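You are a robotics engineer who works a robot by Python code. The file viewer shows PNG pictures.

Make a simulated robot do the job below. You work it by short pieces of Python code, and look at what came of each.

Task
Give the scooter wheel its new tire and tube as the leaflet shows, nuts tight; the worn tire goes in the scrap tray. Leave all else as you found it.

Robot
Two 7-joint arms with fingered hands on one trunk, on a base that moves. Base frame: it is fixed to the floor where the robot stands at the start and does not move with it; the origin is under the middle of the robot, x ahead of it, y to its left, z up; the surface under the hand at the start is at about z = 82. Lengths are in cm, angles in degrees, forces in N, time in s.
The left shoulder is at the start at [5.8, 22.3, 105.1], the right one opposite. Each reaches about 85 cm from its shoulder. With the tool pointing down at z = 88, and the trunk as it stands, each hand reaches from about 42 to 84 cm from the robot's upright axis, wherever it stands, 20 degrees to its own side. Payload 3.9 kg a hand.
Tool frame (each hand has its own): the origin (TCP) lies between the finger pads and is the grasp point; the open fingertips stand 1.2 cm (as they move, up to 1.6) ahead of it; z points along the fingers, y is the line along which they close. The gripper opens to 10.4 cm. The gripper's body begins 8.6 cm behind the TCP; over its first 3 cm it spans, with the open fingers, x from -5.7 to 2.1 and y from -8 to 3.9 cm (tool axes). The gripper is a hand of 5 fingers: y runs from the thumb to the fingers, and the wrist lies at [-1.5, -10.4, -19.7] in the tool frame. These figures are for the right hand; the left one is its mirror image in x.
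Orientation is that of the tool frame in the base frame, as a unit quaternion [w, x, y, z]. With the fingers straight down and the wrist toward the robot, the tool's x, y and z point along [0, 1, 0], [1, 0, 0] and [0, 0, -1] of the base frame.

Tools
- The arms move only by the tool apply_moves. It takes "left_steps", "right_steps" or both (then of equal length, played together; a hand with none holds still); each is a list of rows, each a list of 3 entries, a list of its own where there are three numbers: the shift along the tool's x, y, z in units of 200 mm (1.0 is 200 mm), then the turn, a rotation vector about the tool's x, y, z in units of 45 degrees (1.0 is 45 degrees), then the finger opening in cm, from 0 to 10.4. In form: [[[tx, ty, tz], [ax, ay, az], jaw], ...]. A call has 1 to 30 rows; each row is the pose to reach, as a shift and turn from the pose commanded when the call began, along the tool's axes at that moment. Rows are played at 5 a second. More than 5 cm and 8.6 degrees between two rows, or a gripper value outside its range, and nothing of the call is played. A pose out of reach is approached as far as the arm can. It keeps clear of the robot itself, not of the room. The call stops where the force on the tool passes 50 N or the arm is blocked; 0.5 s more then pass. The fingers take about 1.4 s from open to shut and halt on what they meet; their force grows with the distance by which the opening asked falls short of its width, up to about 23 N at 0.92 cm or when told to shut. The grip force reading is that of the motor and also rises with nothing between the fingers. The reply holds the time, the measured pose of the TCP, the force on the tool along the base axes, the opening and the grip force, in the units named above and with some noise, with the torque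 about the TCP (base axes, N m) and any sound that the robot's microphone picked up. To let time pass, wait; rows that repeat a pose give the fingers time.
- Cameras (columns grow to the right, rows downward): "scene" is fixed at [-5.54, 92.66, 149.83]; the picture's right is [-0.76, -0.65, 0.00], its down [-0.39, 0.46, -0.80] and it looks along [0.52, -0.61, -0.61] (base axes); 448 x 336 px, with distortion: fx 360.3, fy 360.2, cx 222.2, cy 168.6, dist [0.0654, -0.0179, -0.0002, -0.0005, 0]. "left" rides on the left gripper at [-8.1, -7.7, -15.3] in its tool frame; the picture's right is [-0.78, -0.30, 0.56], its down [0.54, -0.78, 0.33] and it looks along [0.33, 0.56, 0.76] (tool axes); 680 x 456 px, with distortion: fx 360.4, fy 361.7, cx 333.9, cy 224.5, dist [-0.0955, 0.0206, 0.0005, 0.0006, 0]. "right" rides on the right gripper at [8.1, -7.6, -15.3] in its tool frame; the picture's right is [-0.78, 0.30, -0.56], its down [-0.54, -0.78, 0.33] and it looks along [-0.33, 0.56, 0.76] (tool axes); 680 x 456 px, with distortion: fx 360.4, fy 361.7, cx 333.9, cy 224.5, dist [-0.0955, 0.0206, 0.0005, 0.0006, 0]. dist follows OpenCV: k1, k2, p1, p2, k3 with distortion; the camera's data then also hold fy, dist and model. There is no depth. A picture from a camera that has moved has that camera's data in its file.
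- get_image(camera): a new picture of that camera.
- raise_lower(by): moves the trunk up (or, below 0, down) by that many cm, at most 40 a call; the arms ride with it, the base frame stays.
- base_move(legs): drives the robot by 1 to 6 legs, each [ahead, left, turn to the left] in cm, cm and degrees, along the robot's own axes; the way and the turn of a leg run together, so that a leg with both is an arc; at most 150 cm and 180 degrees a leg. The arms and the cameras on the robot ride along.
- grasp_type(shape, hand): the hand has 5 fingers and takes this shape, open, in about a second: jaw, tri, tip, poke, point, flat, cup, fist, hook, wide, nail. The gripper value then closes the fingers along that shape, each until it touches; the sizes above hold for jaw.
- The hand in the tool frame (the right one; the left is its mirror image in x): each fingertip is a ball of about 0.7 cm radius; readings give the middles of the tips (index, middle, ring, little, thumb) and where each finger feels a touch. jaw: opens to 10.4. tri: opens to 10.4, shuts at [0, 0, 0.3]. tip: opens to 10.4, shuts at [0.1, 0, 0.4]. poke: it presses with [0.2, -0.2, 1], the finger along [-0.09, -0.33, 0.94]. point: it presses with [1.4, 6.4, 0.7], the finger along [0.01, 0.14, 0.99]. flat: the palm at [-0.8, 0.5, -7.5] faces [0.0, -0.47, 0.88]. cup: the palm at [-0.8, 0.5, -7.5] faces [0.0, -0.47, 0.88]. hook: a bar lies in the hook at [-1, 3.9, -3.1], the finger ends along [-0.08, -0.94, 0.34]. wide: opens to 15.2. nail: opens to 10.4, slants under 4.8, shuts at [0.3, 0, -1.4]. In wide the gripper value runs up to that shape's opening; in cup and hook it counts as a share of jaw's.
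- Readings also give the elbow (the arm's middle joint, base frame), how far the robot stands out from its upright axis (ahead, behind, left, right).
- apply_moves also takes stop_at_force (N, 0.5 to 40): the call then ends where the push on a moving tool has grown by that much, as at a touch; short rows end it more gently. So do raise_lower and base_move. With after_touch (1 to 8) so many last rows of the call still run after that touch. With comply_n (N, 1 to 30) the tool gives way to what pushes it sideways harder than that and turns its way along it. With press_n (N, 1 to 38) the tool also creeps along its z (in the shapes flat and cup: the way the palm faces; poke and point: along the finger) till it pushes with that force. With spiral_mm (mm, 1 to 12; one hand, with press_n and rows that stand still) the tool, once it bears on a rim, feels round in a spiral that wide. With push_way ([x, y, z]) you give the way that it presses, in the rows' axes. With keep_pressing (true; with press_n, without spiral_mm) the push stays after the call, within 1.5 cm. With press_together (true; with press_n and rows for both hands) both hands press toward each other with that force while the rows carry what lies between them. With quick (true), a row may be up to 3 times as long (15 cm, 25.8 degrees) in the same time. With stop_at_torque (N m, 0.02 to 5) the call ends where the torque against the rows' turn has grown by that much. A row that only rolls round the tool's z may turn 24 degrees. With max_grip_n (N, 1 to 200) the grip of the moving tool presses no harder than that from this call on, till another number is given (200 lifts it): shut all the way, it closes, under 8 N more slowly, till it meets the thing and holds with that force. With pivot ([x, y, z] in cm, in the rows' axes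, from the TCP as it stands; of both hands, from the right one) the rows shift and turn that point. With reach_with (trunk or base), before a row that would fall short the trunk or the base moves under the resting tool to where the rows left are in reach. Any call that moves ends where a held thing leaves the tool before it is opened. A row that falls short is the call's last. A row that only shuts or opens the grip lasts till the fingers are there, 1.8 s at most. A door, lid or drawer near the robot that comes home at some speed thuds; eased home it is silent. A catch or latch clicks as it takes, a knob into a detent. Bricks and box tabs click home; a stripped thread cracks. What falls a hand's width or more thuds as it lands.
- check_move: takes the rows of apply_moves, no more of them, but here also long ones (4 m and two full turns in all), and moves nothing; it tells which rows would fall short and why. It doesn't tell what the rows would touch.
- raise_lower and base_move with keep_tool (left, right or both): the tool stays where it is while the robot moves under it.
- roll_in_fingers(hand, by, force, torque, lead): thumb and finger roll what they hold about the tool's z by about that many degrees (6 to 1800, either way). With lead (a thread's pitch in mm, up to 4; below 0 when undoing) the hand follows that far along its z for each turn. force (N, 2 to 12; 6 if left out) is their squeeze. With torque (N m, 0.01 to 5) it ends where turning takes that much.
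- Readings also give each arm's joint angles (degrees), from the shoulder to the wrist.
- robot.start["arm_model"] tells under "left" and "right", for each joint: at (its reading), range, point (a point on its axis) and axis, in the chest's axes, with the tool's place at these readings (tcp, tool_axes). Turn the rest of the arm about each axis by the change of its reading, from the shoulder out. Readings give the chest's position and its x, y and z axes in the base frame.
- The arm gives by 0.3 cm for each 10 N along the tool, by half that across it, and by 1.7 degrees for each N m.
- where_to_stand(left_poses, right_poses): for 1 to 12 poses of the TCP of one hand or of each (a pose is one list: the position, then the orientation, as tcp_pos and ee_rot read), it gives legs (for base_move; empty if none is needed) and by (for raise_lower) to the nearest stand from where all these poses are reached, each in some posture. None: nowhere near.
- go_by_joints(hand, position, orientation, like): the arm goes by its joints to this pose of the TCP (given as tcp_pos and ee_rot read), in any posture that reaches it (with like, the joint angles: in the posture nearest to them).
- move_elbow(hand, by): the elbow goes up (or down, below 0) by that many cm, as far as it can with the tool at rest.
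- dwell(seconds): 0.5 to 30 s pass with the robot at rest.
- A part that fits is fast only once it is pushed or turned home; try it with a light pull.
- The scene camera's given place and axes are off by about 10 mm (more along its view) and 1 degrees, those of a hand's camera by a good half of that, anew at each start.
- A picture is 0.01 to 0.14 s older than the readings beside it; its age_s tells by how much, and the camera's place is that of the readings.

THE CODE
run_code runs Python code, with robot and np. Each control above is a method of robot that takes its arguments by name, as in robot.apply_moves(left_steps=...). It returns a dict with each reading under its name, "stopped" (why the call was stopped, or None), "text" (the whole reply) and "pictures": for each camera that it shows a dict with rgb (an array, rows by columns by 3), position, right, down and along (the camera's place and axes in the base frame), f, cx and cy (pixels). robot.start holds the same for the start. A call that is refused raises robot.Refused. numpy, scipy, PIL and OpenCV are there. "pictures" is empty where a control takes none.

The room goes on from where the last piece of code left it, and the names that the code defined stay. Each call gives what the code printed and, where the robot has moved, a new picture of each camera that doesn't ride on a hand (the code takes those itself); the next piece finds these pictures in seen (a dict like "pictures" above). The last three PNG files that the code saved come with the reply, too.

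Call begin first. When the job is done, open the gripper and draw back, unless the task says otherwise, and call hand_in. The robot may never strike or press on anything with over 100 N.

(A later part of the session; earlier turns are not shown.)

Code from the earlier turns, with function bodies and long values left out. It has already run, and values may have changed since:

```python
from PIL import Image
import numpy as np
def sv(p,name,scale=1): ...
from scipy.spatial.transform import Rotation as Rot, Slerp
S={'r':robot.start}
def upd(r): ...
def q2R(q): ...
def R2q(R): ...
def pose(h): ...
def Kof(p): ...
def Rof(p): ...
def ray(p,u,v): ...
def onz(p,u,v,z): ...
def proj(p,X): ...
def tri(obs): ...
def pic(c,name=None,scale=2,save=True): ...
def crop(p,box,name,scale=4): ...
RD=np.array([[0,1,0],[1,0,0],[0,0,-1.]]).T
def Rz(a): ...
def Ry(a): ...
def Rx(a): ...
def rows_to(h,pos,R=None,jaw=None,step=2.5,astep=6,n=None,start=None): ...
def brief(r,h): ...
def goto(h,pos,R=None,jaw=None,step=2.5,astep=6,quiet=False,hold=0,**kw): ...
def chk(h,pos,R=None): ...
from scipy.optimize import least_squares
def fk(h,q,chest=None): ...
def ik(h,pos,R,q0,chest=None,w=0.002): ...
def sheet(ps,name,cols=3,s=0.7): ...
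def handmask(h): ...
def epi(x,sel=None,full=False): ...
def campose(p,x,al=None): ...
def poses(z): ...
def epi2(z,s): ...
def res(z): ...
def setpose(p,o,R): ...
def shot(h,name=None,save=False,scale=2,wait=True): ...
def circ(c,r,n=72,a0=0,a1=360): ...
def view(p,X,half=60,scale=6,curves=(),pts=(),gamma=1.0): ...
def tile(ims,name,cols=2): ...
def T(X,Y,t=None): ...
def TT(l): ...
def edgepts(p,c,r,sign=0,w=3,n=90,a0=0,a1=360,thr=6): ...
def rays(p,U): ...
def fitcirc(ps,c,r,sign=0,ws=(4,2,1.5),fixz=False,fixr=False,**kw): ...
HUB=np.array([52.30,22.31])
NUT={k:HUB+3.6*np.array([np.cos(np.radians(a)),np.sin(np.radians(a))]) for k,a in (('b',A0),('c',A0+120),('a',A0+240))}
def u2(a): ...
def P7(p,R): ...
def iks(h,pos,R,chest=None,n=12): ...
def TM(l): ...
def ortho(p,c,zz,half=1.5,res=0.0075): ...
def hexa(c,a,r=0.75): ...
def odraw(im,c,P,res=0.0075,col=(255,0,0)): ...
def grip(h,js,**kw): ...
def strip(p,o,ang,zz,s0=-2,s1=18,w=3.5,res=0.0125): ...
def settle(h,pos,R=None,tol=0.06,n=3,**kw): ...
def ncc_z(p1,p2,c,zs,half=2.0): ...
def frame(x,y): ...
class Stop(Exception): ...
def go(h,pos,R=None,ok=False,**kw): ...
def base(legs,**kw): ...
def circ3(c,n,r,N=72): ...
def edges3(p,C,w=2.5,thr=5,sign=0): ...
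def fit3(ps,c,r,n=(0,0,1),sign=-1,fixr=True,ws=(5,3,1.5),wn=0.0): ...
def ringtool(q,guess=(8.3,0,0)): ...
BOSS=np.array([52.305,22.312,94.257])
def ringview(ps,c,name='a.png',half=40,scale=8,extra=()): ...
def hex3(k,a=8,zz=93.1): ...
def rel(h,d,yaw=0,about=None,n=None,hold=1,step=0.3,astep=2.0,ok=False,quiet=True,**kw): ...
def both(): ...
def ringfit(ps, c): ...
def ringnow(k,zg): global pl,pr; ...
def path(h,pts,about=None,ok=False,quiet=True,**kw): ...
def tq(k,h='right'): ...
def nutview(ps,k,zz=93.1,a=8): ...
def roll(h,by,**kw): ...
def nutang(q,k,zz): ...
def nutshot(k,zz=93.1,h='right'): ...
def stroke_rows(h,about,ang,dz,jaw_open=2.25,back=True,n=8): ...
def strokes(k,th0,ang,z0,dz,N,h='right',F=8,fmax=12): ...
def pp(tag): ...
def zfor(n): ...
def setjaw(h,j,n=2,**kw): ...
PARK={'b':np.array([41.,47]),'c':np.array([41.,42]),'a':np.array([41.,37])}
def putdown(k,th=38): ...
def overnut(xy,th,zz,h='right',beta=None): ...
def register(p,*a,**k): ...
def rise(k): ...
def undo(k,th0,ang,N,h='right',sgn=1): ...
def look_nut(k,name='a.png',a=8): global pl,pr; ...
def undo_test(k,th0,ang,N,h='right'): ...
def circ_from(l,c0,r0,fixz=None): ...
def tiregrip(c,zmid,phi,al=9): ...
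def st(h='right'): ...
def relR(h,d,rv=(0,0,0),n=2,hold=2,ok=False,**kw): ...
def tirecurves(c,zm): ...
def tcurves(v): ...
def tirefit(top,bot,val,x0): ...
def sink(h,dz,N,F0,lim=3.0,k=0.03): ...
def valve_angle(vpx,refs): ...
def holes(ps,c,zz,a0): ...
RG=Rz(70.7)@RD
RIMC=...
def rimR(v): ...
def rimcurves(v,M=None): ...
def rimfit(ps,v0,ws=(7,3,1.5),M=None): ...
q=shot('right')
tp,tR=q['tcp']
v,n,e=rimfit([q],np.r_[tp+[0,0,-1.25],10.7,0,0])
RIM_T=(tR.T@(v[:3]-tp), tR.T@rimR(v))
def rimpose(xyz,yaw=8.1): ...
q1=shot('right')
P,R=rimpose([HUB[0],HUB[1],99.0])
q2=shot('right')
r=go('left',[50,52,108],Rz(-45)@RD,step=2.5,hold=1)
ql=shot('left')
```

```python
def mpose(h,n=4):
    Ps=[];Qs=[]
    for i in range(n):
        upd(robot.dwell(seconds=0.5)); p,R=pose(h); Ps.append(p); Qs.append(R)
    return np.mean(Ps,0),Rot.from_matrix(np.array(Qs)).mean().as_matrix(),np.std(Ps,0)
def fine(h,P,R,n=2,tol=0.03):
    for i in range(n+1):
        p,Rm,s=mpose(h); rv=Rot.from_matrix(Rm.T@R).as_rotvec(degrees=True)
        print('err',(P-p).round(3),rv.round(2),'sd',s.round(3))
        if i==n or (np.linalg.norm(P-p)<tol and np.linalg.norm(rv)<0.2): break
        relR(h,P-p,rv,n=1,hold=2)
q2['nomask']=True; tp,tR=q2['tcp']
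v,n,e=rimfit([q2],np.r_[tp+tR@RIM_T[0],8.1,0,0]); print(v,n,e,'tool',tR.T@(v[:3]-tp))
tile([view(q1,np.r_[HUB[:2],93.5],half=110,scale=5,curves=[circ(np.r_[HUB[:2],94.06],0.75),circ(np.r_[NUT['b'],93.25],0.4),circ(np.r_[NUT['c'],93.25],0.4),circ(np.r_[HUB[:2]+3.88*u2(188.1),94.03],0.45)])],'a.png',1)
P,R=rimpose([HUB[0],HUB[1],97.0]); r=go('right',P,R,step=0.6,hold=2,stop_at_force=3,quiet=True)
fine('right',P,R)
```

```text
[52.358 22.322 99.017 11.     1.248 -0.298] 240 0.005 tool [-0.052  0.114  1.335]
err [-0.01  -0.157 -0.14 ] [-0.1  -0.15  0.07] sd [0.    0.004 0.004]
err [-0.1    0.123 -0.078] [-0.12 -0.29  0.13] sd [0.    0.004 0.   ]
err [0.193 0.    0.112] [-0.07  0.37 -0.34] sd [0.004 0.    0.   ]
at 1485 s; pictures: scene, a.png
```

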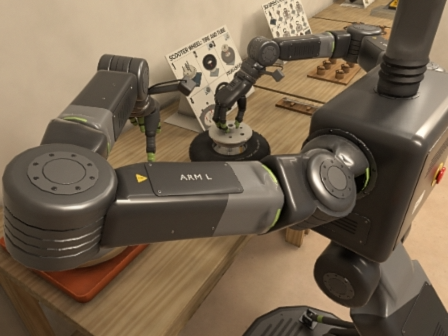

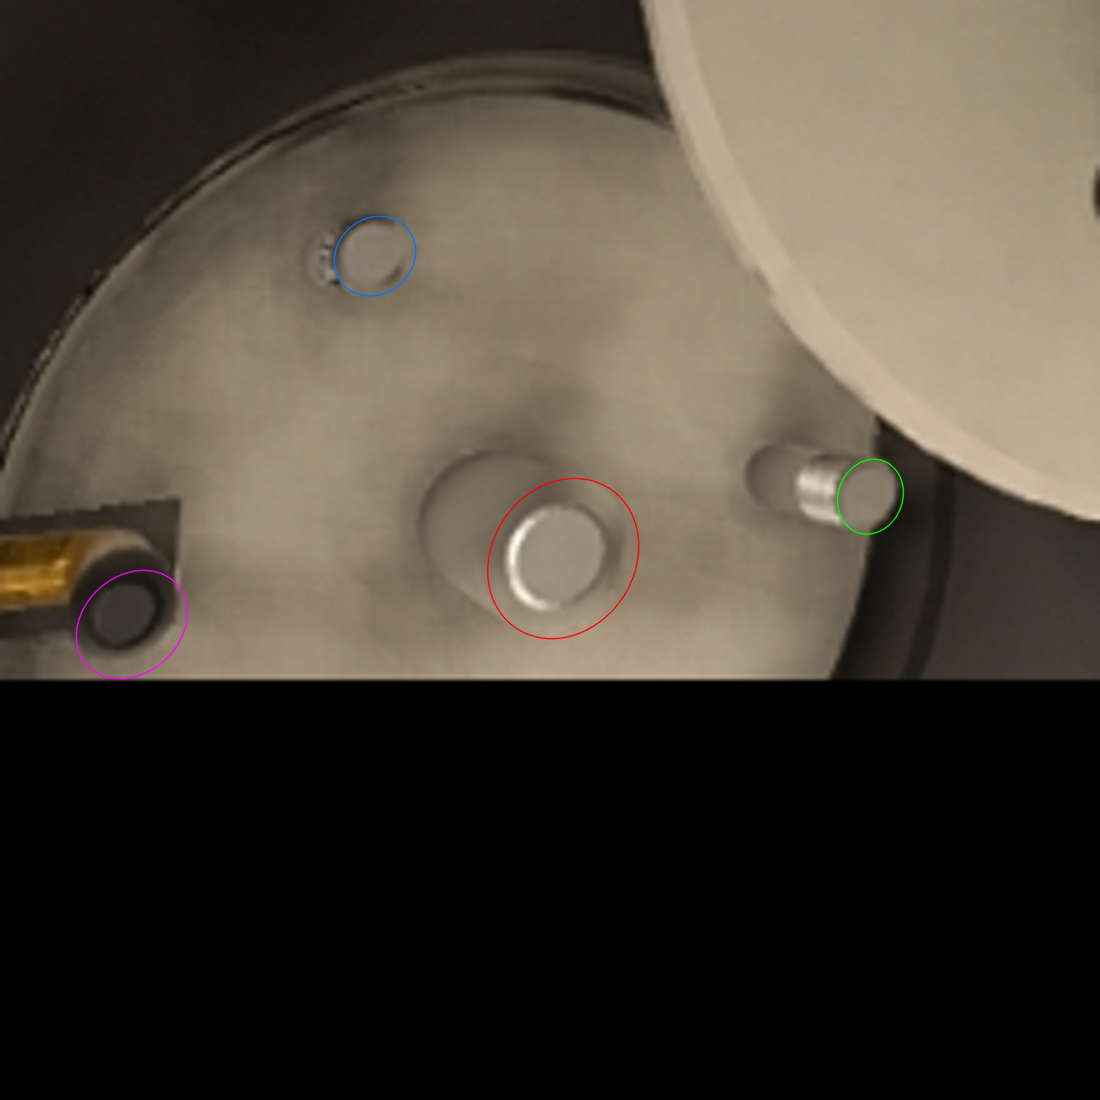

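```python
def rimnow(show=True):
    global RIM_T,qn
    qn=shot('right'); qn['nomask']=True; tp,tR=qn['tcp']
    Rr=tR@RIM_T[1]; yaw=np.degrees(np.arctan2(Rr[1,0],Rr[0,0]))
    v,n,e=rimfit([qn],np.r_[tp+tR@RIM_T[0],yaw,0,0])
    RIM_T=(tR.T@(v[:3]-tp), tR.T@rimR(v))
    print('rim off',(v[:2]-HUB[:2]).round(3),'z %.2f yaw %.2f tilt'%(v[2],v[3]),v[4:].round(2),n,e,'tool',RIM_T[0],'F',S['r']['right_mean force'],'w',S['r']['right_gripper_width'])
    if show: tile([view(qn,v[:3],half=130,scale=4,curves=rimcurves(v))],'a.png',1)
    return v
def rimfix(v,dz=0,gain=1.0,tilt=1.0,**kw):
    p,R=pose('right')
    rv=R.T@np.array([-v[4]*tilt,-v[5]*tilt,8.1-v[3]])*gain
    return relR('right',np.r_[(HUB[:2]-v[:2])*gain,dz],rv,n=2,hold=2,**kw)
v=rimnow(); rimfix(v); v=rimnow(); rimfix(v,-0.25); v=rimnow()
```

```text
rim off [-0.224  0.006] z 96.91 yaw 9.17 tilt [ 0.31 -0.25] 240 0.005 tool [ 0.087 -0.016  1.301] F [0.22, -0.09, -3.05] w 1.95
rim off [0.12  0.222] z 96.88 yaw 8.48 tilt [0.01 0.23] 240 0.0051 tool [0.045 0.052 1.325] F [-0.19, 0.19, -2.94] w 1.95
rim off [-0.08  -0.134] z 96.62 yaw 8.92 tilt [0.52 0.11] 240 0.0051 tool [0.103 0.018 1.378] F [0.07, 0.19, -3.09] w 1.94
at 1489 s; pictures: scene, a.png
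```

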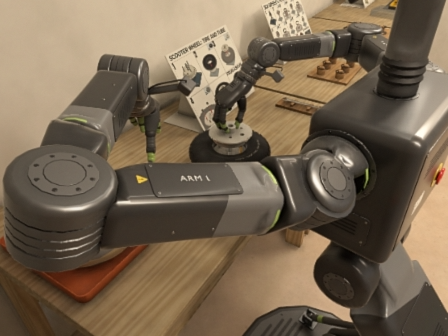

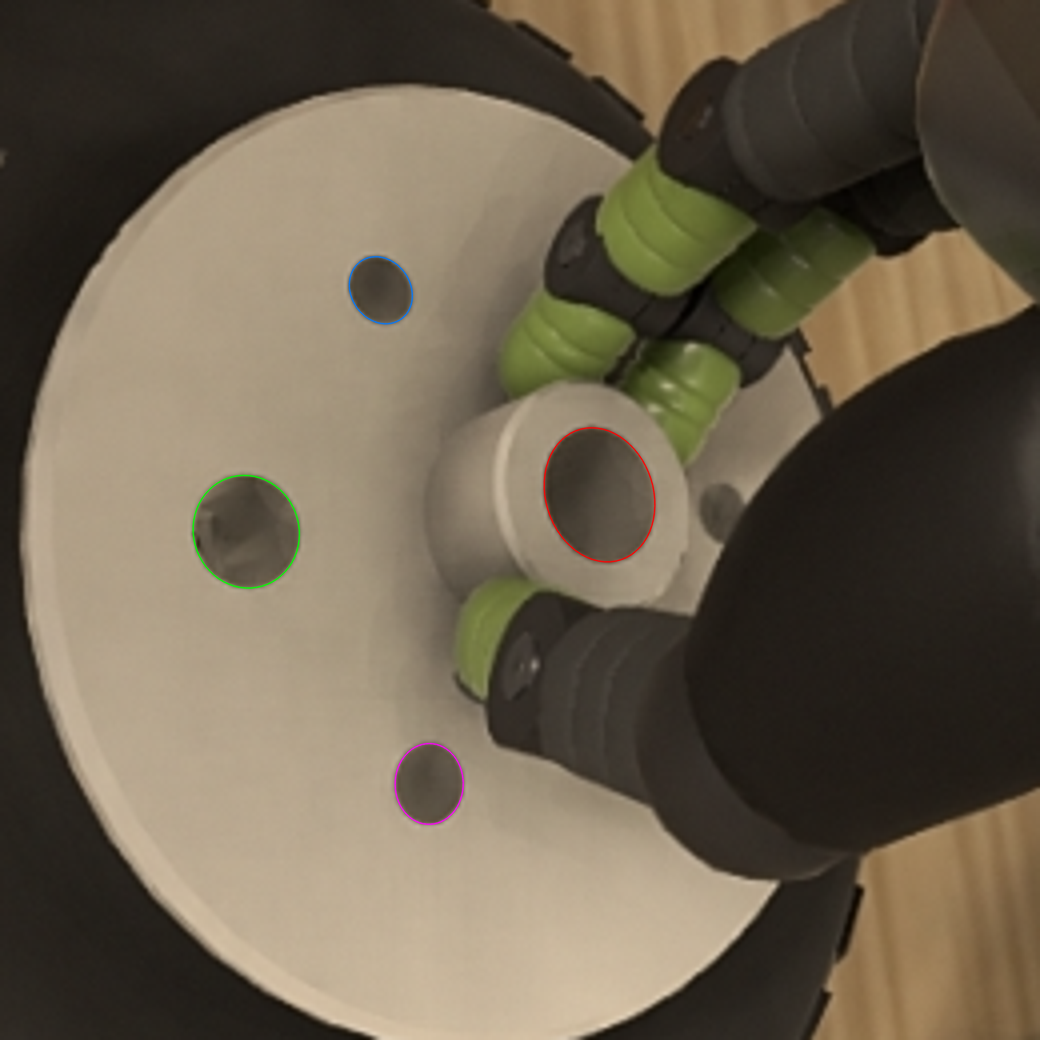

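```python
for i in range(7):
    rimfix(v,-0.25,gain=0.5); v=rimnow(False)
    if S['r']['right_mean force'][2]>-0.8: break
tile([view(qn,v[:3],half=130,scale=4,curves=rimcurves(v))],'a.png',1)
```

```text
rim off [-0.043 -0.209] z 96.44 yaw 8.46 tilt [-0.03 -0.52] 240 0.0051 tool [ 0.029 -0.02   1.362] F [0.49, 0.16, -2.17] w 1.94
rim off [ 0.106 -0.045] z 96.25 yaw 8.50 tilt [0.03 0.19] 240 0.005 tool [ 0.133 -0.027  1.32 ] F [0.31, 0.23, -3.29] w 1.94
rim off [-0.078 -0.053] z 95.91 yaw 8.13 tilt [-0.19 -0.46] 240 0.005 tool [ 0.044 -0.117  1.331] F [0.55, 0.01, -2.96] w 1.94
rim off [-0.091 -0.044] z 95.62 yaw 8.04 tilt [-0.24 -0.09] 240 0.0052 tool [ 0.005 -0.059  1.288] F [0.09, 0.38, -3.13] w 1.94
rim off [-0.05   0.063] z 95.48 yaw 6.88 tilt [-0.01  0.08] 240 0.005 tool [ 0.122 -0.111  1.237] F [0.04, 0.13, -2.65] w 1.94
rim off [0.052 0.036] z 95.13 yaw 7.66 tilt [0.02 0.46] 240 0.005 tool [0.065 0.003 1.368] F [0.14, -0.28, -2.79] w 1.94
rim off [ 0.002 -0.045] z 94.83 yaw 9.54 tilt [0.1  0.59] 240 0.0051 tool [ 0.084 -0.059  1.378] F [0.09, 0.09, -3.08] w 1.92
at 1499 s; pictures: scene, a.png
```

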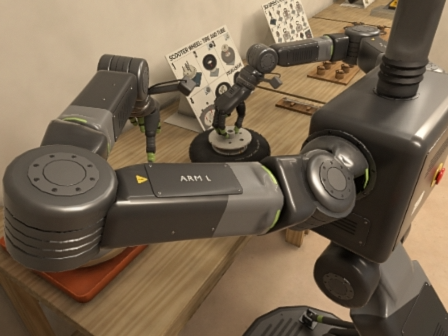

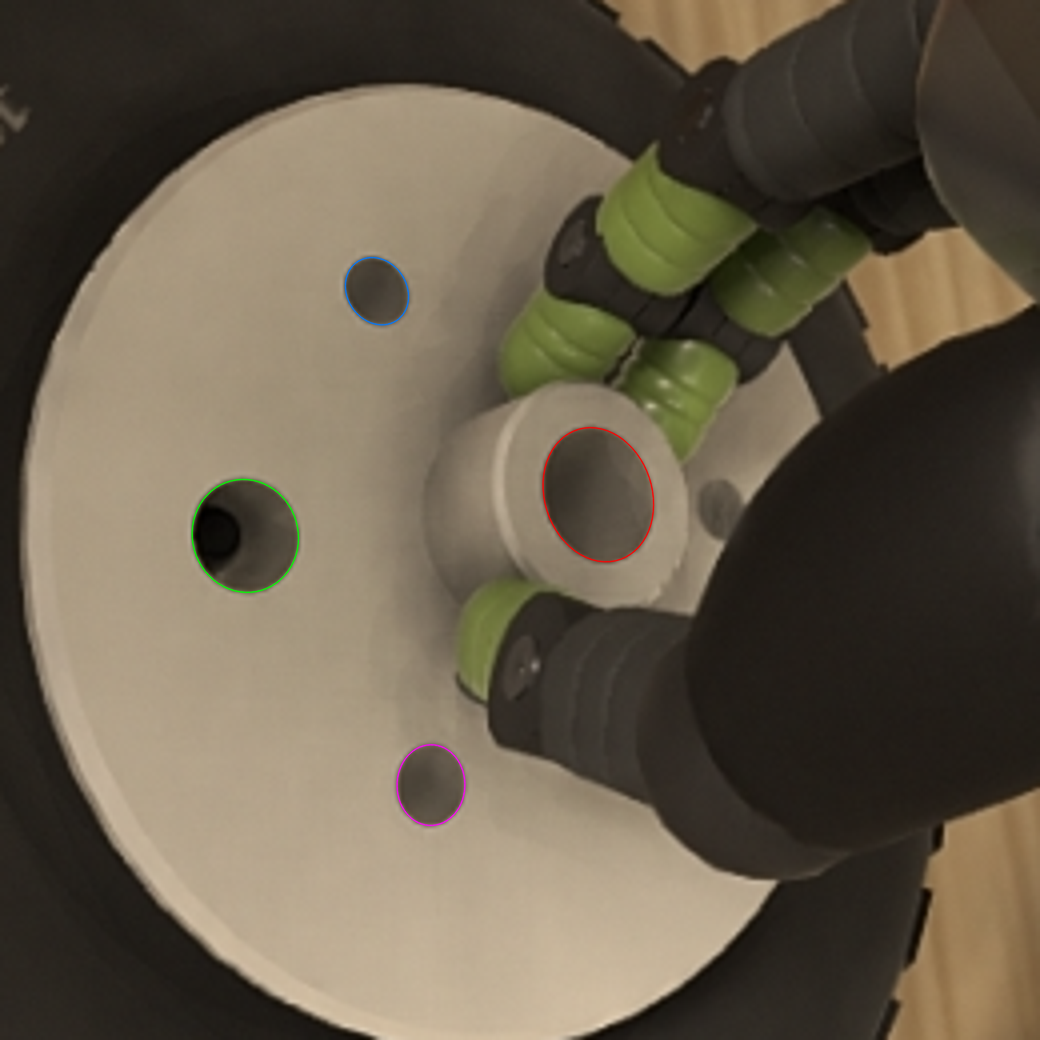

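```python
for i in range(12):
    rimfix(v,-0.25,gain=0.4); v=rimnow(False)
    if S['r']['right_mean force'][2]>-0.5: break
tile([view(qn,v[:3],half=130,scale=4,curves=rimcurves(v))],'a.png',1)
```

```text
rim off [-0.007 -0.   ] z 94.65 yaw 8.33 tilt [-0.02  0.18] 240 0.0054 tool [ 0.082 -0.051  1.402] F [-0.27, -0.04, -2.96] w 1.92
rim off [0.032 0.074] z 94.39 yaw 8.35 tilt [0.   0.28] 240 0.0051 tool [ 0.105 -0.036  1.219] F [0.07, -0.37, -3.19] w 1.92
rim off [-0.008  0.022] z 94.16 yaw 8.36 tilt [0.03 0.31] 240 0.0052 tool [ 0.146 -0.043  1.286] F [0.06, -0.46, -3.06] w 1.92
rim off [-0.037 -0.11 ] z 94.02 yaw 8.36 tilt [ 0.35 -0.08] 240 0.0051 tool [ 0.012 -0.076  1.264] F [0.27, 0.39, -2.49] w 1.92
rim off [-0.046  0.063] z 93.72 yaw 8.71 tilt [ 0.14 -0.56] 240 0.0051 tool [ 0.092 -0.094  1.349] F [1.34, -0.77, -2.51] w 1.92
rim off [0.018 0.032] z 93.40 yaw 7.90 tilt [ 0.29 -0.09] 238 0.0051 tool [ 0.09  -0.104  1.311] F [-0.29, -0.26, -3.0] w 1.92
rim off [-0.017 -0.087] z 93.15 yaw 7.48 tilt [-0.07 -0.35] 236 0.0076 tool [ 0.09  -0.039  1.316] F [0.18, -0.16, -2.89] w 1.95
rim off [-0.1   0.09] z 92.95 yaw 6.16 tilt [-0.2  -1.26] 188 0.0059 tool [0.115 0.044 1.252] F [0.1, 0.18, -2.6] w 1.95
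rim off [0.007 0.048] z 92.69 yaw 9.84 tilt [-0.67  1.  ] 168 0.0075 tool [ 0.15  -0.078  1.255] F [-0.16, -0.43, -2.84] w 1.95
rim off [-0.087  0.025] z 92.54 yaw 9.23 tilt [-0.07 -1.06] 168 0.0081 tool [ 0.055 -0.079  1.305] F [-0.32, 0.55, -0.6] w 1.95
rim off [0.015 0.028] z 92.53 yaw 9.62 tilt [ 0.02 -0.97] 167 0.0058 tool [ 0.194 -0.119  1.272] F [-0.25, -0.28, 5.19] w 1.85
at 1515 s; pictures: scene, a.png
```

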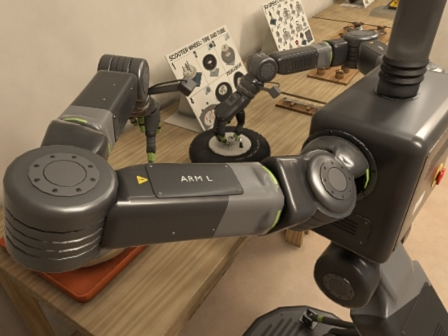

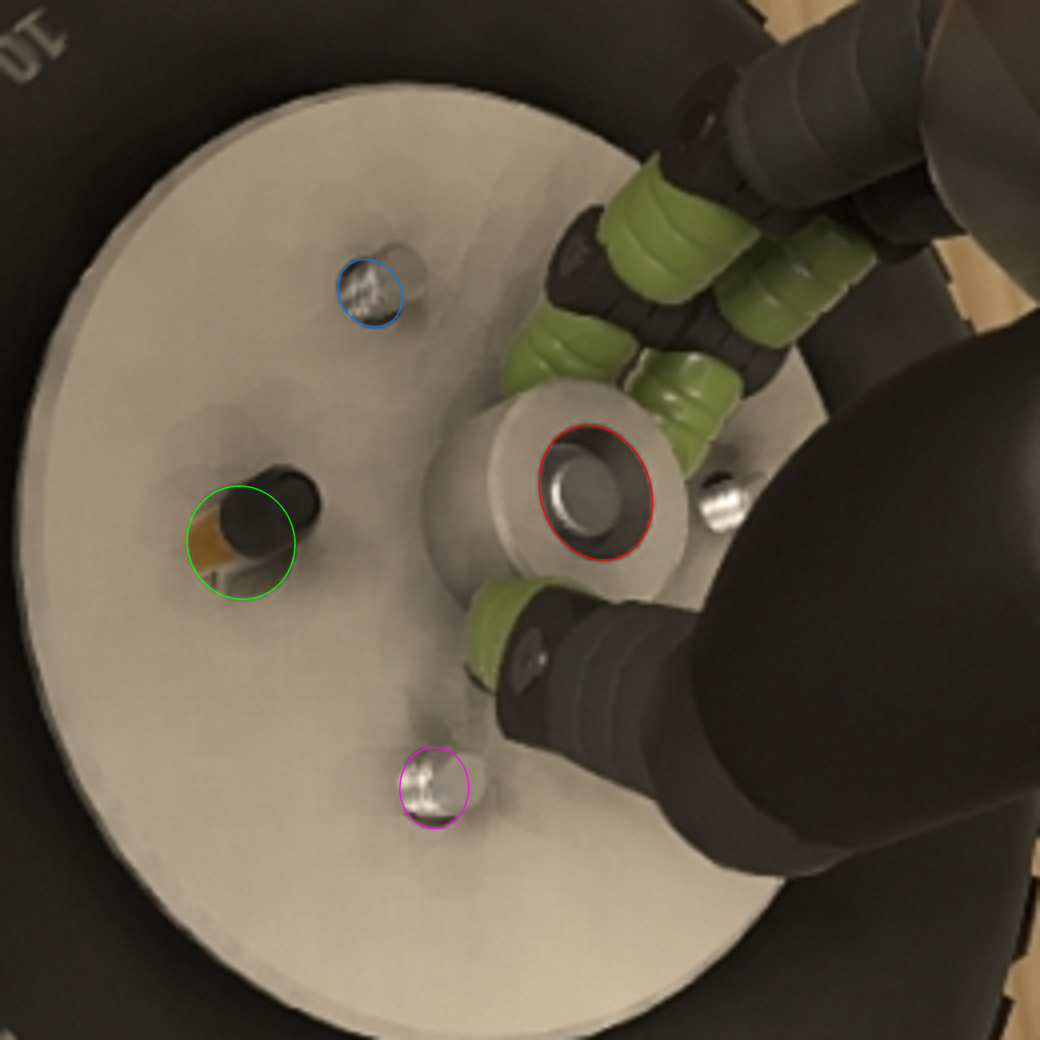

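```python
relR('right',[0,0,0.12],n=1,hold=2); st()
grip('right',[2.4,2.8,3.2,3.2]); st()
r=rel('right',[0,0,3],step=0.4,hold=1,stop_at_force=5); st()
r=go('right',[57,21,103],Rz(70)@RD,jaw=4,step=1.5,hold=1,quiet=True)
r=go('left',[54,44,106],Rz(-55)@RD,step=2.5,hold=1,quiet=True)
a=shot('left'); b=shot('right',wait=False)
print(fitcirc([a,b],BOSS,0.835,1,ws=(5,2,1.5)))
print(fit3([b],np.r_[HUB[:2],94.26],0.835,sign=1))
pl,pr=both(); print(pl.get('reg'),pr.get('reg'))
tile([view(q,np.r_[HUB[:2],92.5],half=h_,scale=s_,curves=[circ(np.r_[NUT[k],92.45],0.465) for k in 'abc']) for q,h_,s_ in ((pl,90,4),(pr,120,3))],'a.png')
```

```text
[52.53 22.38 93.8 ] F [-0.66, 0.91, 3.2] Ttool [-0.06  0.01  0.03] w 1.88 gf 17.9 tipz [0.44, 0.4, -6.53, -7.12, 0.31]
right t 1518.2 pos [52.49, 22.35, 93.92] q [0.006, 0.195, 0.981, -0.004] F [-0.7, -0.2, 0.2] T [0.0, 0.05, -0.02] w 3.14 gf 0.0 stop None
   >> left_mean force: [-0.06, -0.15, 0.12]
   >> right_mean force: [0.0, -0.25, -0.08]
   >> right joints allow a turn about the tool's z of: [160.0, -170.0]
   tips [[1.03, 2.31, 0.42], [-0.81, 2.3, 0.42], [-2.49, -0.73, -5.47], [-3.51, -0.84, -6.17], [-0.02, -2.39, 0.27]]
[52.49 22.35 93.92] F [0.0, -0.25, -0.08] Ttool [0.02 0.05 0.02] w 3.14 gf 0.0 tipz [0.42, 0.42, -5.47, -6.17, 0.27]
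[52.46 22.3  96.62] F [-0.8, -1.2, 0.5] Ttool [-0.02  0.01 -0.01] w 3.14 gf 0.0 tipz [0.42, 0.42, -5.47, -6.17, 0.27]
(array([52.265, 22.318, 94.325,  0.837]), 178, np.float64(0.010211856352447146))
(array([52.211, 22.261, 94.541]), array([-0.004,  0.004,  1.   ]), np.float64(0.8349998842790072), 75, np.float64(0.0005008651424888155))
[-0.015  0.063  0.   ] [-0.046 -0.007  0.   ]
at 1525 s; pictures: scene, a.png
```

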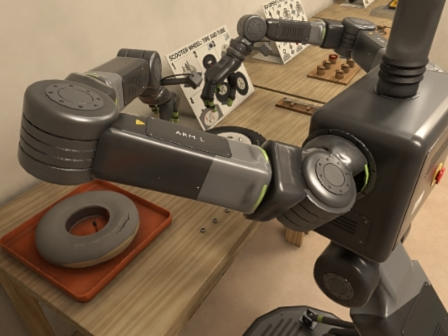

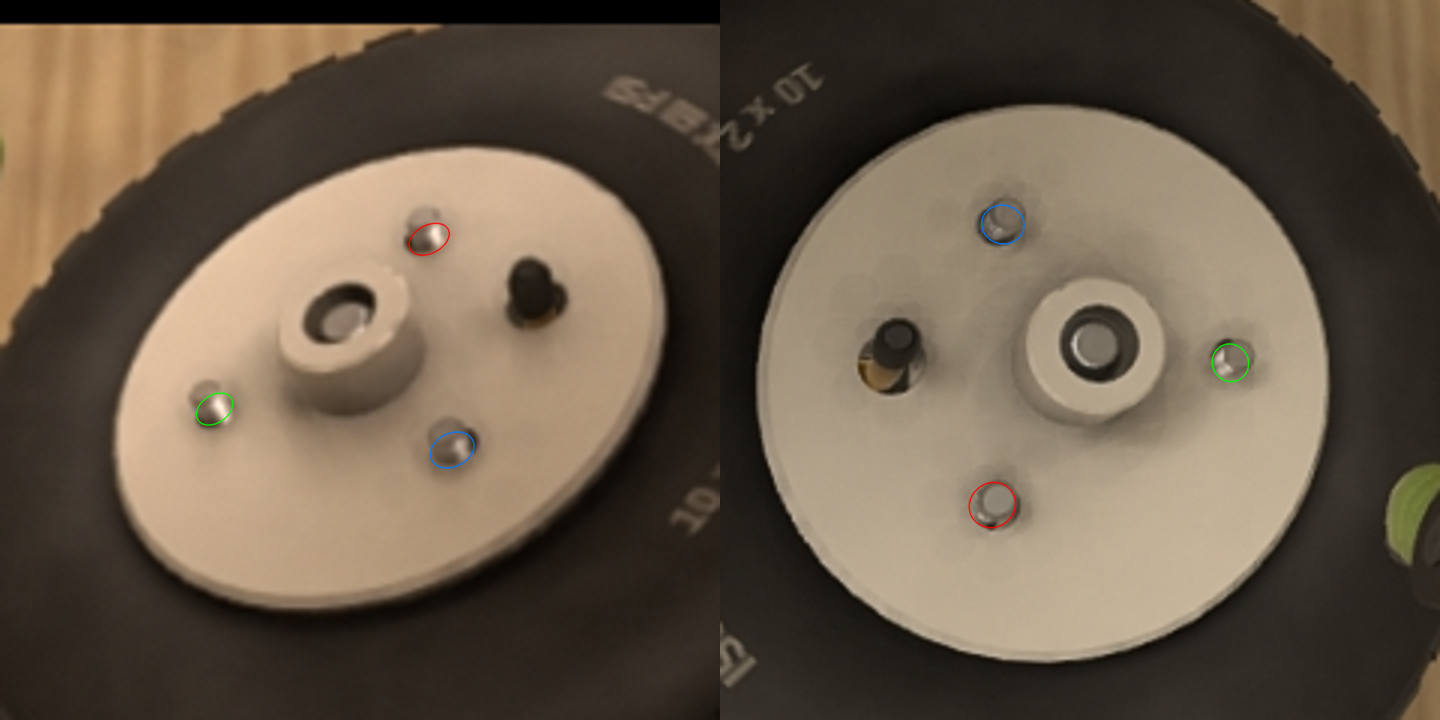

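```python
r=go('left',[42,66,114],Rz(-20)@RD,step=2.5,quiet=True)
r=go('right',[52,28,104],Rz(55)@RD,jaw=3,step=2,quiet=True)
r=upd(robot.grasp_type(shape='nail',hand='right')); setjaw('right',2.4)
base([[0,-7,0]])
r=go('right',[44,39,100],Rz(38)@RD,step=2,quiet=True)
r=go('right',[43,39,90],Rz(38)@RD,step=2,hold=1); print(r['right_joint angles'])
q=shot('right'); sv(q,'a.png',1.5)
tile([view(q,np.r_[PARK[k],83.0],half=40,scale=6,curves=[circ(np.r_[PARK[k],83.0],0.75)]) for k in 'abc'],'b.png',3)
```

```text
base [8.63, 25.08, -0.1] None
right t 1539.5 pos [42.88, 39.32, 89.88] q [0.002, 0.438, 0.899, 0.0] F [0.5, -0.4, 0.5] T [0.05, 0.03, 0.03] w 2.41 gf 0.0 stop None
   >> right joints allow a turn about the tool's z of: [100.0, -170.0]
[88.4, 4.1, -101.9, 112.1, 44.6, -70.9, 80.7]
at 1540 s; pictures: scene, a.png, b.png
```

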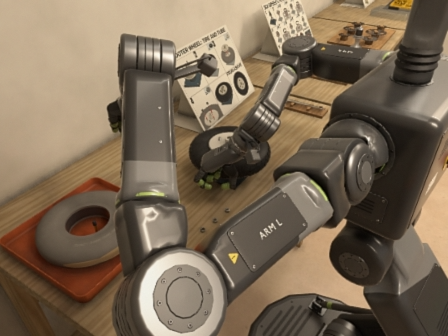

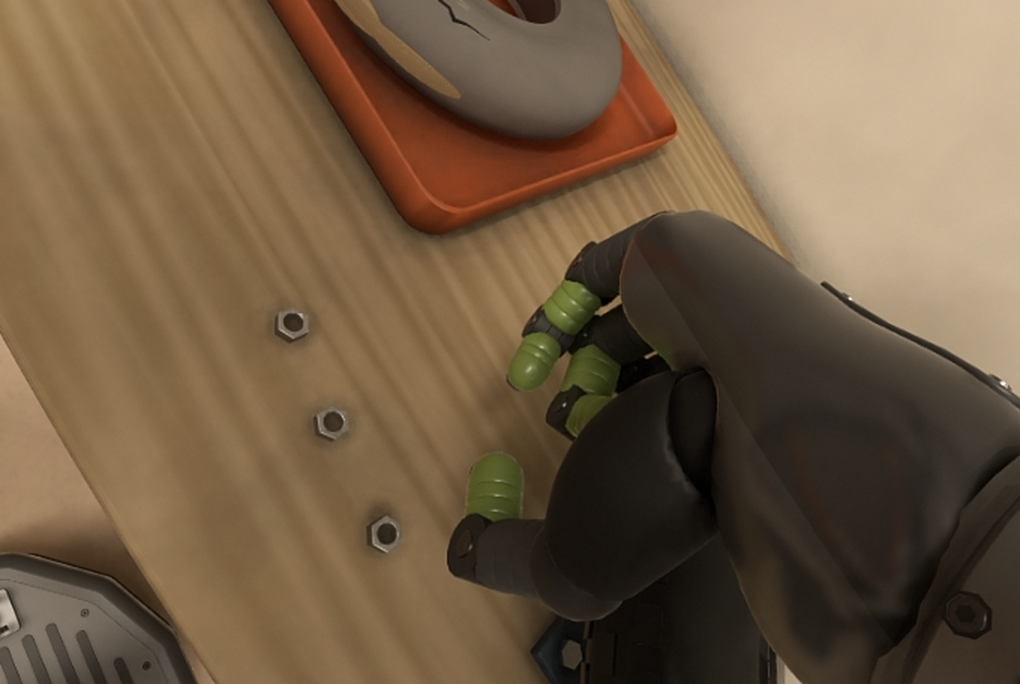

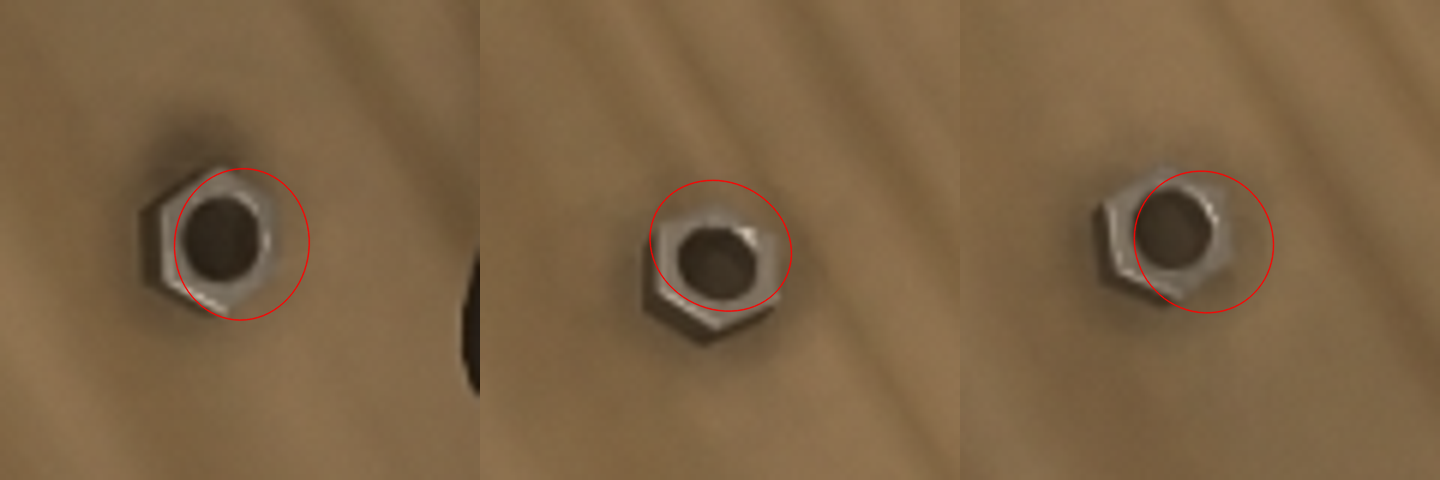

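```python
def nutfind(q,c,zz=82.98):
    v,n,e=fitcirc([q],np.r_[c[:2],zz],0.42,1,ws=(7,4,2,1.5),fixz=True)
    return v,n,round(e,3)
PK={}
for k,g in (('a',(220,238)),('b',(717,263)),('c',(1173,228))):
    p_,u,v_=T(*g); X=onz(q,u,v_,82.98); f=nutfind(q,X); print(k,X,f); PK[k]=f[0][:2]
P,R=overnut(PK['b'],38,85.5); r=go('right',P+[0,0,2],R,step=1.5,quiet=True); r=go('right',P,R,step=1,hold=2)
q2=shot('right'); q2['nomask']=True; f=nutfind(q2,PK['b']); print(f)
ims=[odraw(ortho(q,PK[k],82.98,1.3,0.0065),PK[k],hexa(PK[k],8,0.75),0.0065) for k in 'abc']+[odraw(ortho(q2,f[0],82.98,1.3,0.0065),f[0],hexa(f[0],8,0.75),0.0065)]
Image.fromarray(np.hstack(ims)).save('a.png'); sv(q2,'b.png',1.5)
```

```text
a [40.813 37.162 82.98 ] (array([40.816, 37.144, 82.98 ,  0.426]), 92, np.float64(0.001))
b [40.883 46.824 82.98 ] (array([40.88 , 46.816, 82.98 ,  0.421]), 92, np.float64(0.005))
c [40.753 42.253 82.98 ] (array([40.727, 42.248, 82.98 ,  0.423]), 92, np.float64(0.006))
right t 1542.7 pos [40.87, 46.74, 85.56] q [-0.002, 0.438, 0.899, 0.0] F [0.5, -0.7, -0.9] T [0.03, 0.02, -0.01] w 2.41 gf 0.0 stop None
   >> left_mean force: [-0.1, 0.45, 0.5]
   >> right_mean force: [0.4, -0.18, 0.17]
   >> right joints allow a turn about the tool's z of: [40.0, -120.0]
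(array([40.818, 46.874, 82.98 ,  0.416]), 92, np.float64(0.006))
at 1543 s; pictures: scene, a.png, b.png
```

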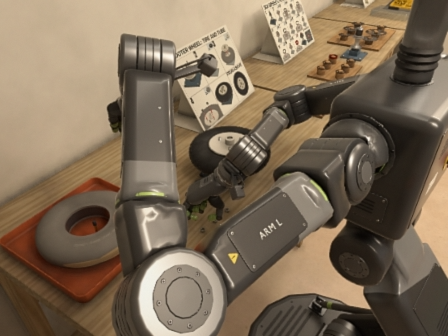

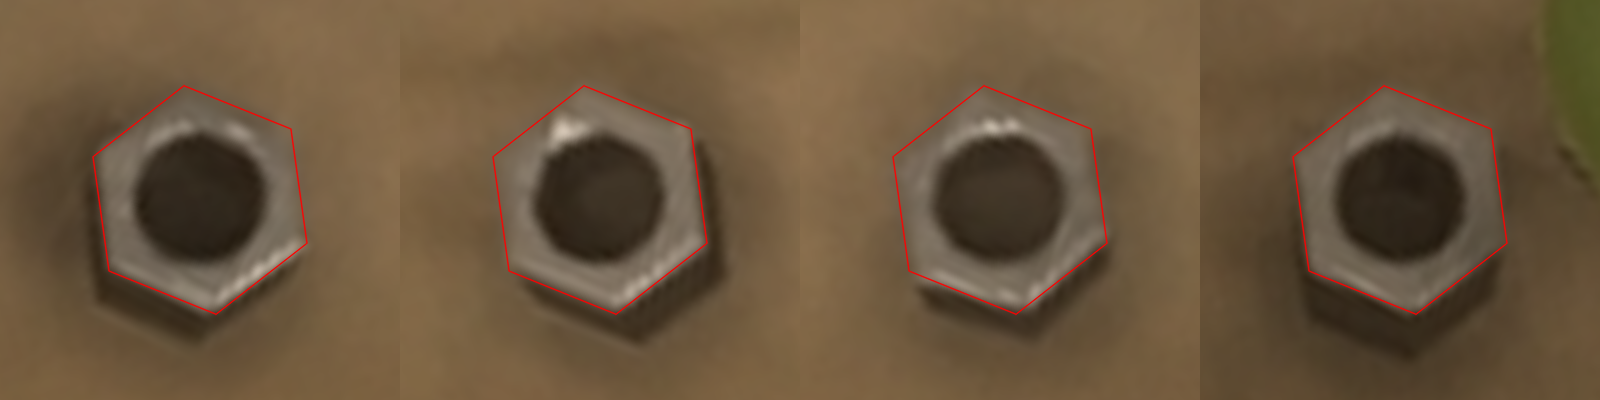

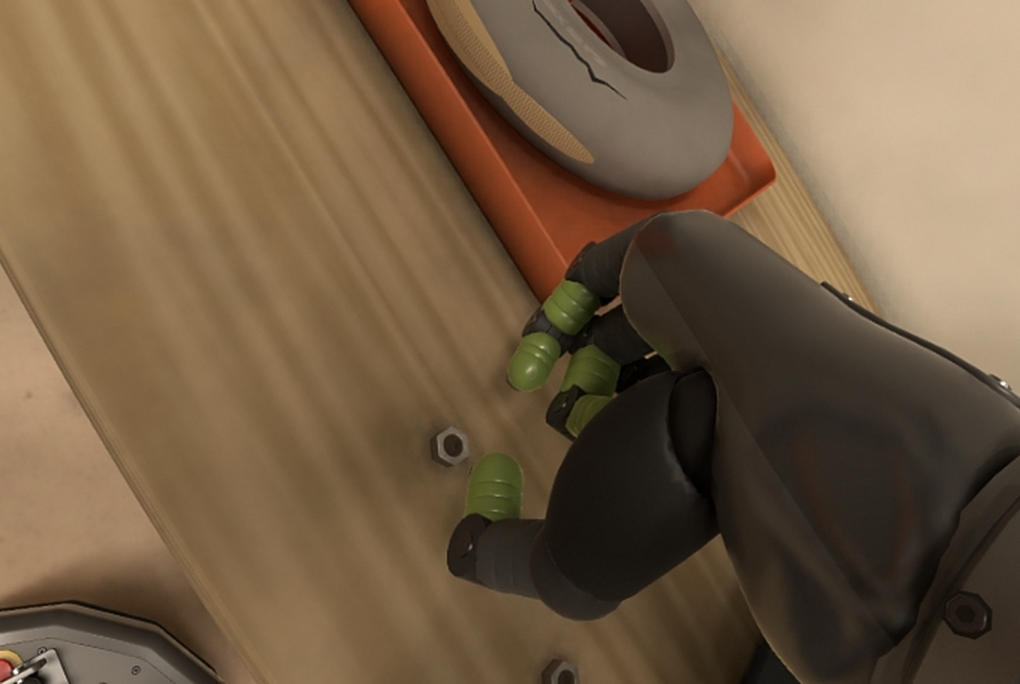

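```python
def picknut(xy,th=38,zz=81.68):
    P,R=overnut(xy,th,zz+1.3); go('right',P,R,jaw=2.3,step=0.8,hold=1,quiet=True); settle('right',P,R,tol=0.08,n=2)
    r=rel('right',[0,0,-1.3],step=0.25,hold=2,stop_at_force=3,ok=True); st()
    grip('right',[0,0,0,0],max_grip_n=8); st()
    r=rel('right',[0,0,3],step=0.6,hold=2); st()
def nutinhand(guess=(0.25,-0.05,-1.3)):
    q=shot('right'); q['nomask']=True; tp,tR=q['tcp']
    c,n,r_,k,e=fit3([q],tp+tR@np.array(guess),0.42,n=-tR[:,2],sign=1,ws=(7,3,1.5))
    print('nut tool',tR.T@(c-tp),'n',tR.T@n,k,round(e,4),'w',S['r']['right_gripper_width'])
    return q,c,n
picknut((PK['b']+f[0][:2])/2)
q,c,n=nutinhand()
tile([view(q,c,half=50,scale=9,curves=[circ3(c,n,0.42)],gamma=0.8)],'a.png',1)
```

```text
[40.99 46.6  81.68] F [0.0, 0.38, -0.03] Ttool [-0.03  0.   -0.02] w 2.36 gf 0.1 tipz [-1.45, -4.69, -5.47, -6.17, -1.49]
right t 1549.6 pos [40.99, 46.6, 81.7] q [-0.003, 0.44, 0.898, -0.001] F [-1.0, -0.7, 0.6] T [-0.01, 0.0, 0.03] w 0.73 gf 8.2 stop None
   >> left_mean force: [-0.03, -0.07, 0.12]
   >> right_mean force: [0.07, 0.02, 0.28]
   >> right_touch: [[-0.07, 0.47, -0.73], -, -, -, [-0.1, -0.87, -0.69]]
   >> right joints allow a turn about the tool's z of: [40.0, -120.0]
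   tips [[0.3, 1.0, -1.3], [-0.79, -0.46, -5.66], [-2.49, -0.6, -6.32], [-3.63, -0.68, -6.82], [0.19, -1.45, -1.48]]
[40.99 46.6  81.7 ] F [0.07, 0.02, 0.28] Ttool [ 0.01 -0.01 -0.03] w 0.73 gf 8.2 tipz [-1.3, -5.66, -6.32, -6.82, -1.48]
[41.11 46.65 84.61] F [-0.1, 0.01, 0.16] Ttool [0.02 0.01 0.03] w 0.72 gf 8.2 tipz [-1.3, -5.73, -6.46, -7.06, -1.48]
nut tool [-2.528  2.822  4.214] n [-0.043  0.425 -0.904] 68 0.0183 w 0.72
at 1552 s; pictures: scene, a.png
```

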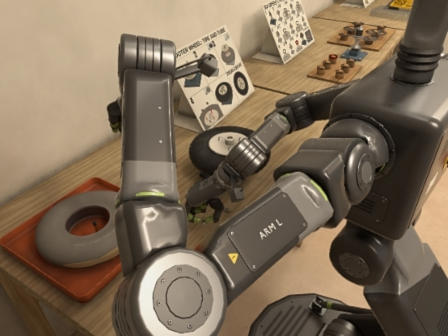

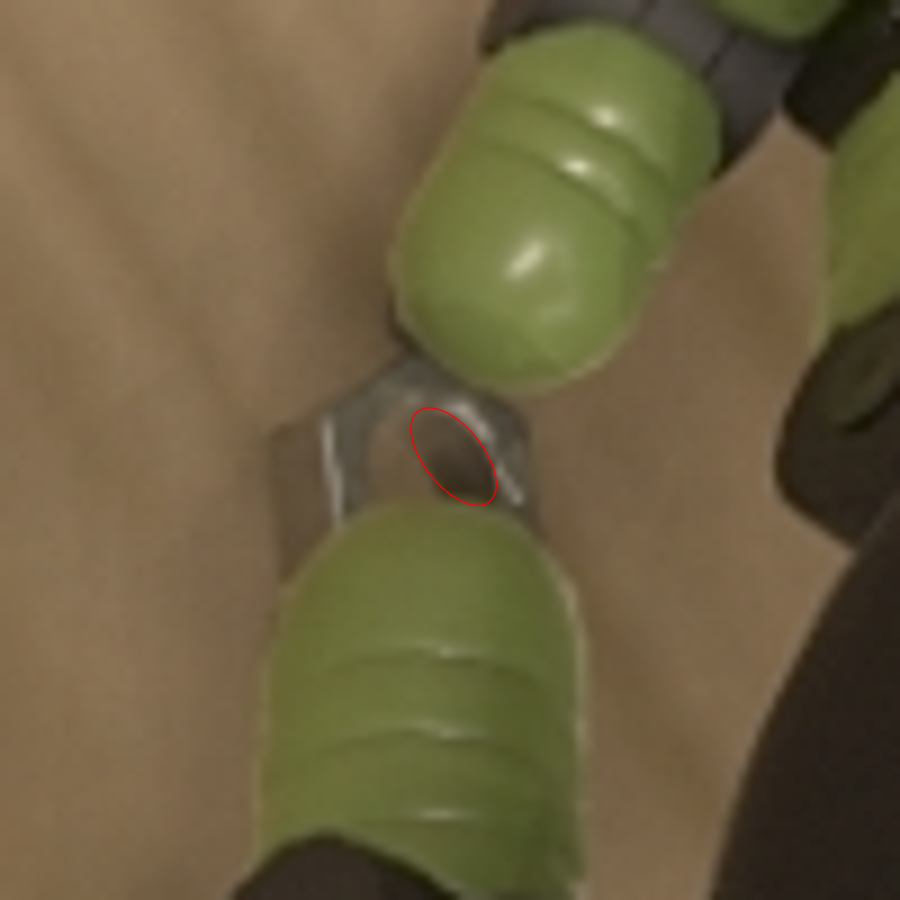

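```python
r=rel('right',[0,0,13],step=2,hold=0)
P,R=overnut(NUT['b'],85,98); r=go('right',P,R,step=2,quiet=True)
P,R=overnut(NUT['b'],128,97); r=go('right',P,R,step=2,quiet=True,hold=1)
P,R=overnut(NUT['b'],128,93.6); r=go('right',P,R,step=0.6,hold=2,stop_at_force=3); print(r['right_joint angles'])
r=go('left',[54,44,106],Rz(-55)@RD,step=2.5,hold=1,quiet=True)
pl,pr=both(); print(pl.get('reg'),pr.get('reg'))
def prism(c,R,a0=0,h=0.65):
    # c: top centre, R: nut frame (z down like the tool), flats across local y
    H=np.array([[0.75*np.cos(np.radians(a0+60*k)),0.75*np.sin(np.radians(a0+60*k)),0] for k in range(6)])
    return [c+H@R.T,c+(H+[0,0,h])@R.T,c+circ(np.zeros(3),0.42,24)@R.T]
tp,tR=pr['tcp']; c=tp+tR@np.array([0.1,-0.2,-1.3])
tile([view(q,c,half=45,scale=8,curves=prism(c,tR)+[circ(np.r_[NUT['b'],93.25],0.33)],gamma=0.8) for q in (pl,pr)],'a.png')
sheet([pl,pr],'b.png',2,1)
```

```text
right t 1561.3 pos [55.95, 22.97, 93.7] q [-0.002, -0.324, 0.946, -0.001] F [-0.8, -0.1, -0.2] T [0.03, 0.01, -0.02] w 0.67 gf 8.4 stop None
   >> left_mean force: [0.1, 0.1, -0.09]
   >> right_mean force: [0.35, 0.11, -0.53]
   >> right_touch: [[-0.1, 0.39, -0.79], -, -, -, [-0.05, -0.87, -0.56]]
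   >> right joints allow a turn about the tool's z of: [250.0, -100.0]
[79.5, 18.3, -75.4, 67.9, 111.3, -88.3, -79.2]
[-0.091  0.197  0.   ] [-0.076  0.046  0.   ]
at 1564 s; pictures: scene, a.png, b.png
```

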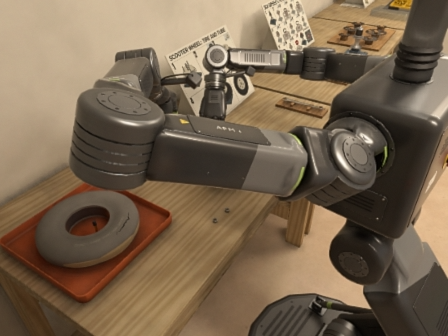

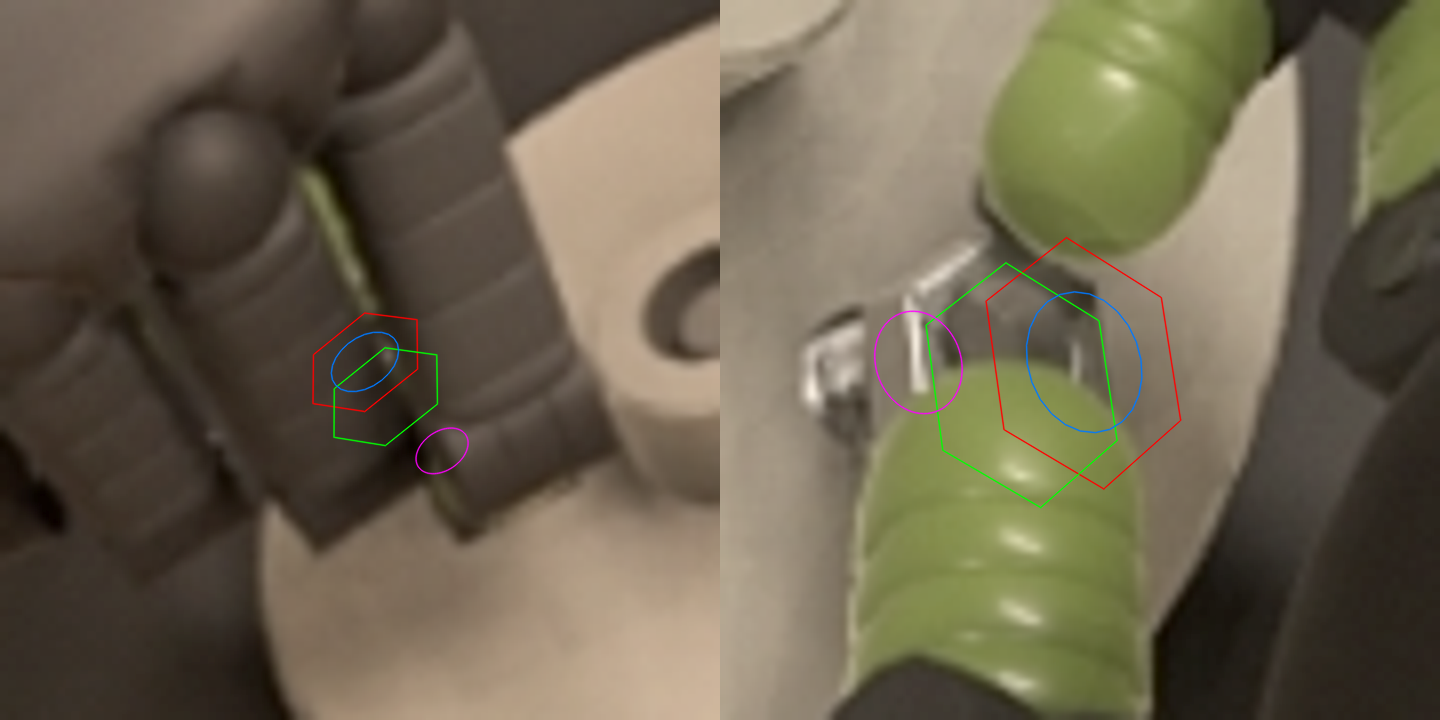

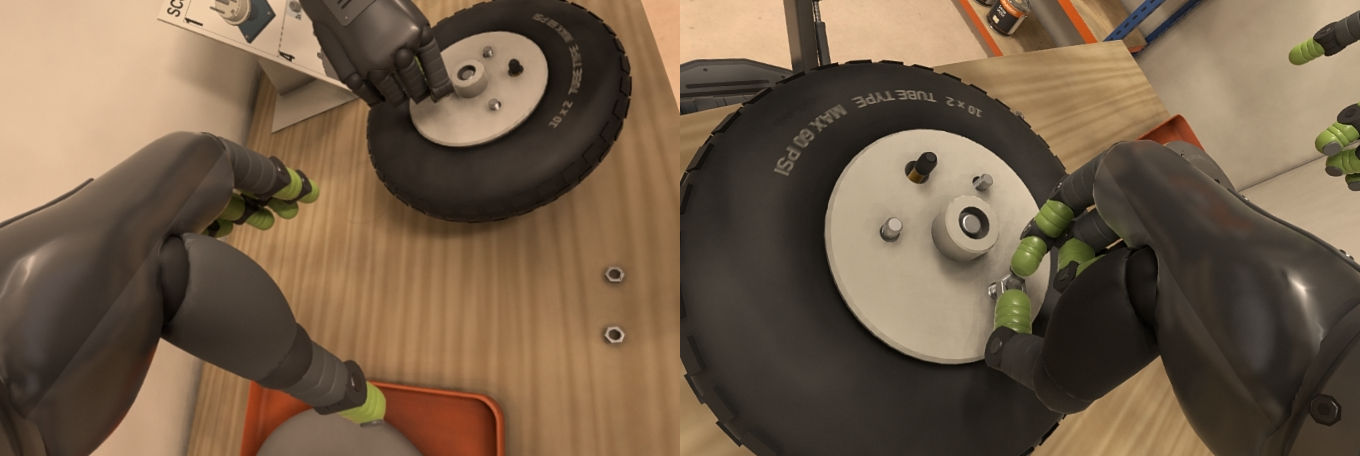

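```python
r=rel('right',[0,0,3],step=1,hold=0)
r=go('right',[54,22.5,96.5],Rz(30)@RD,step=1,hold=1,quiet=True)
r=go('left',[47,41,102],Rz(-15)@RD,step=2,hold=1,quiet=True)
pl,pr=both(); print(pl.get('reg'),pr.get('reg'),pl['position'],pr['position'])
tp,tR=pr['tcp']; tp=tp+pr.get('reg',np.zeros(3)); c=tp+tR@np.array([0.3,-0.2,-1.3])
tile([view(q,c,half=40,scale=9,curves=prism(c,tR),gamma=0.8) for q in (pl,pr)]+[view(q,c,half=40,scale=9,gamma=0.8) for q in (pl,pr)],'a.png')
```

```text
[-0.299  0.112  0.   ] [-0.004  0.117  0.   ] [ 37.162  35.534 116.369] [ 43.499  25.052 111.258]
at 1572 s; pictures: scene, a.png
```

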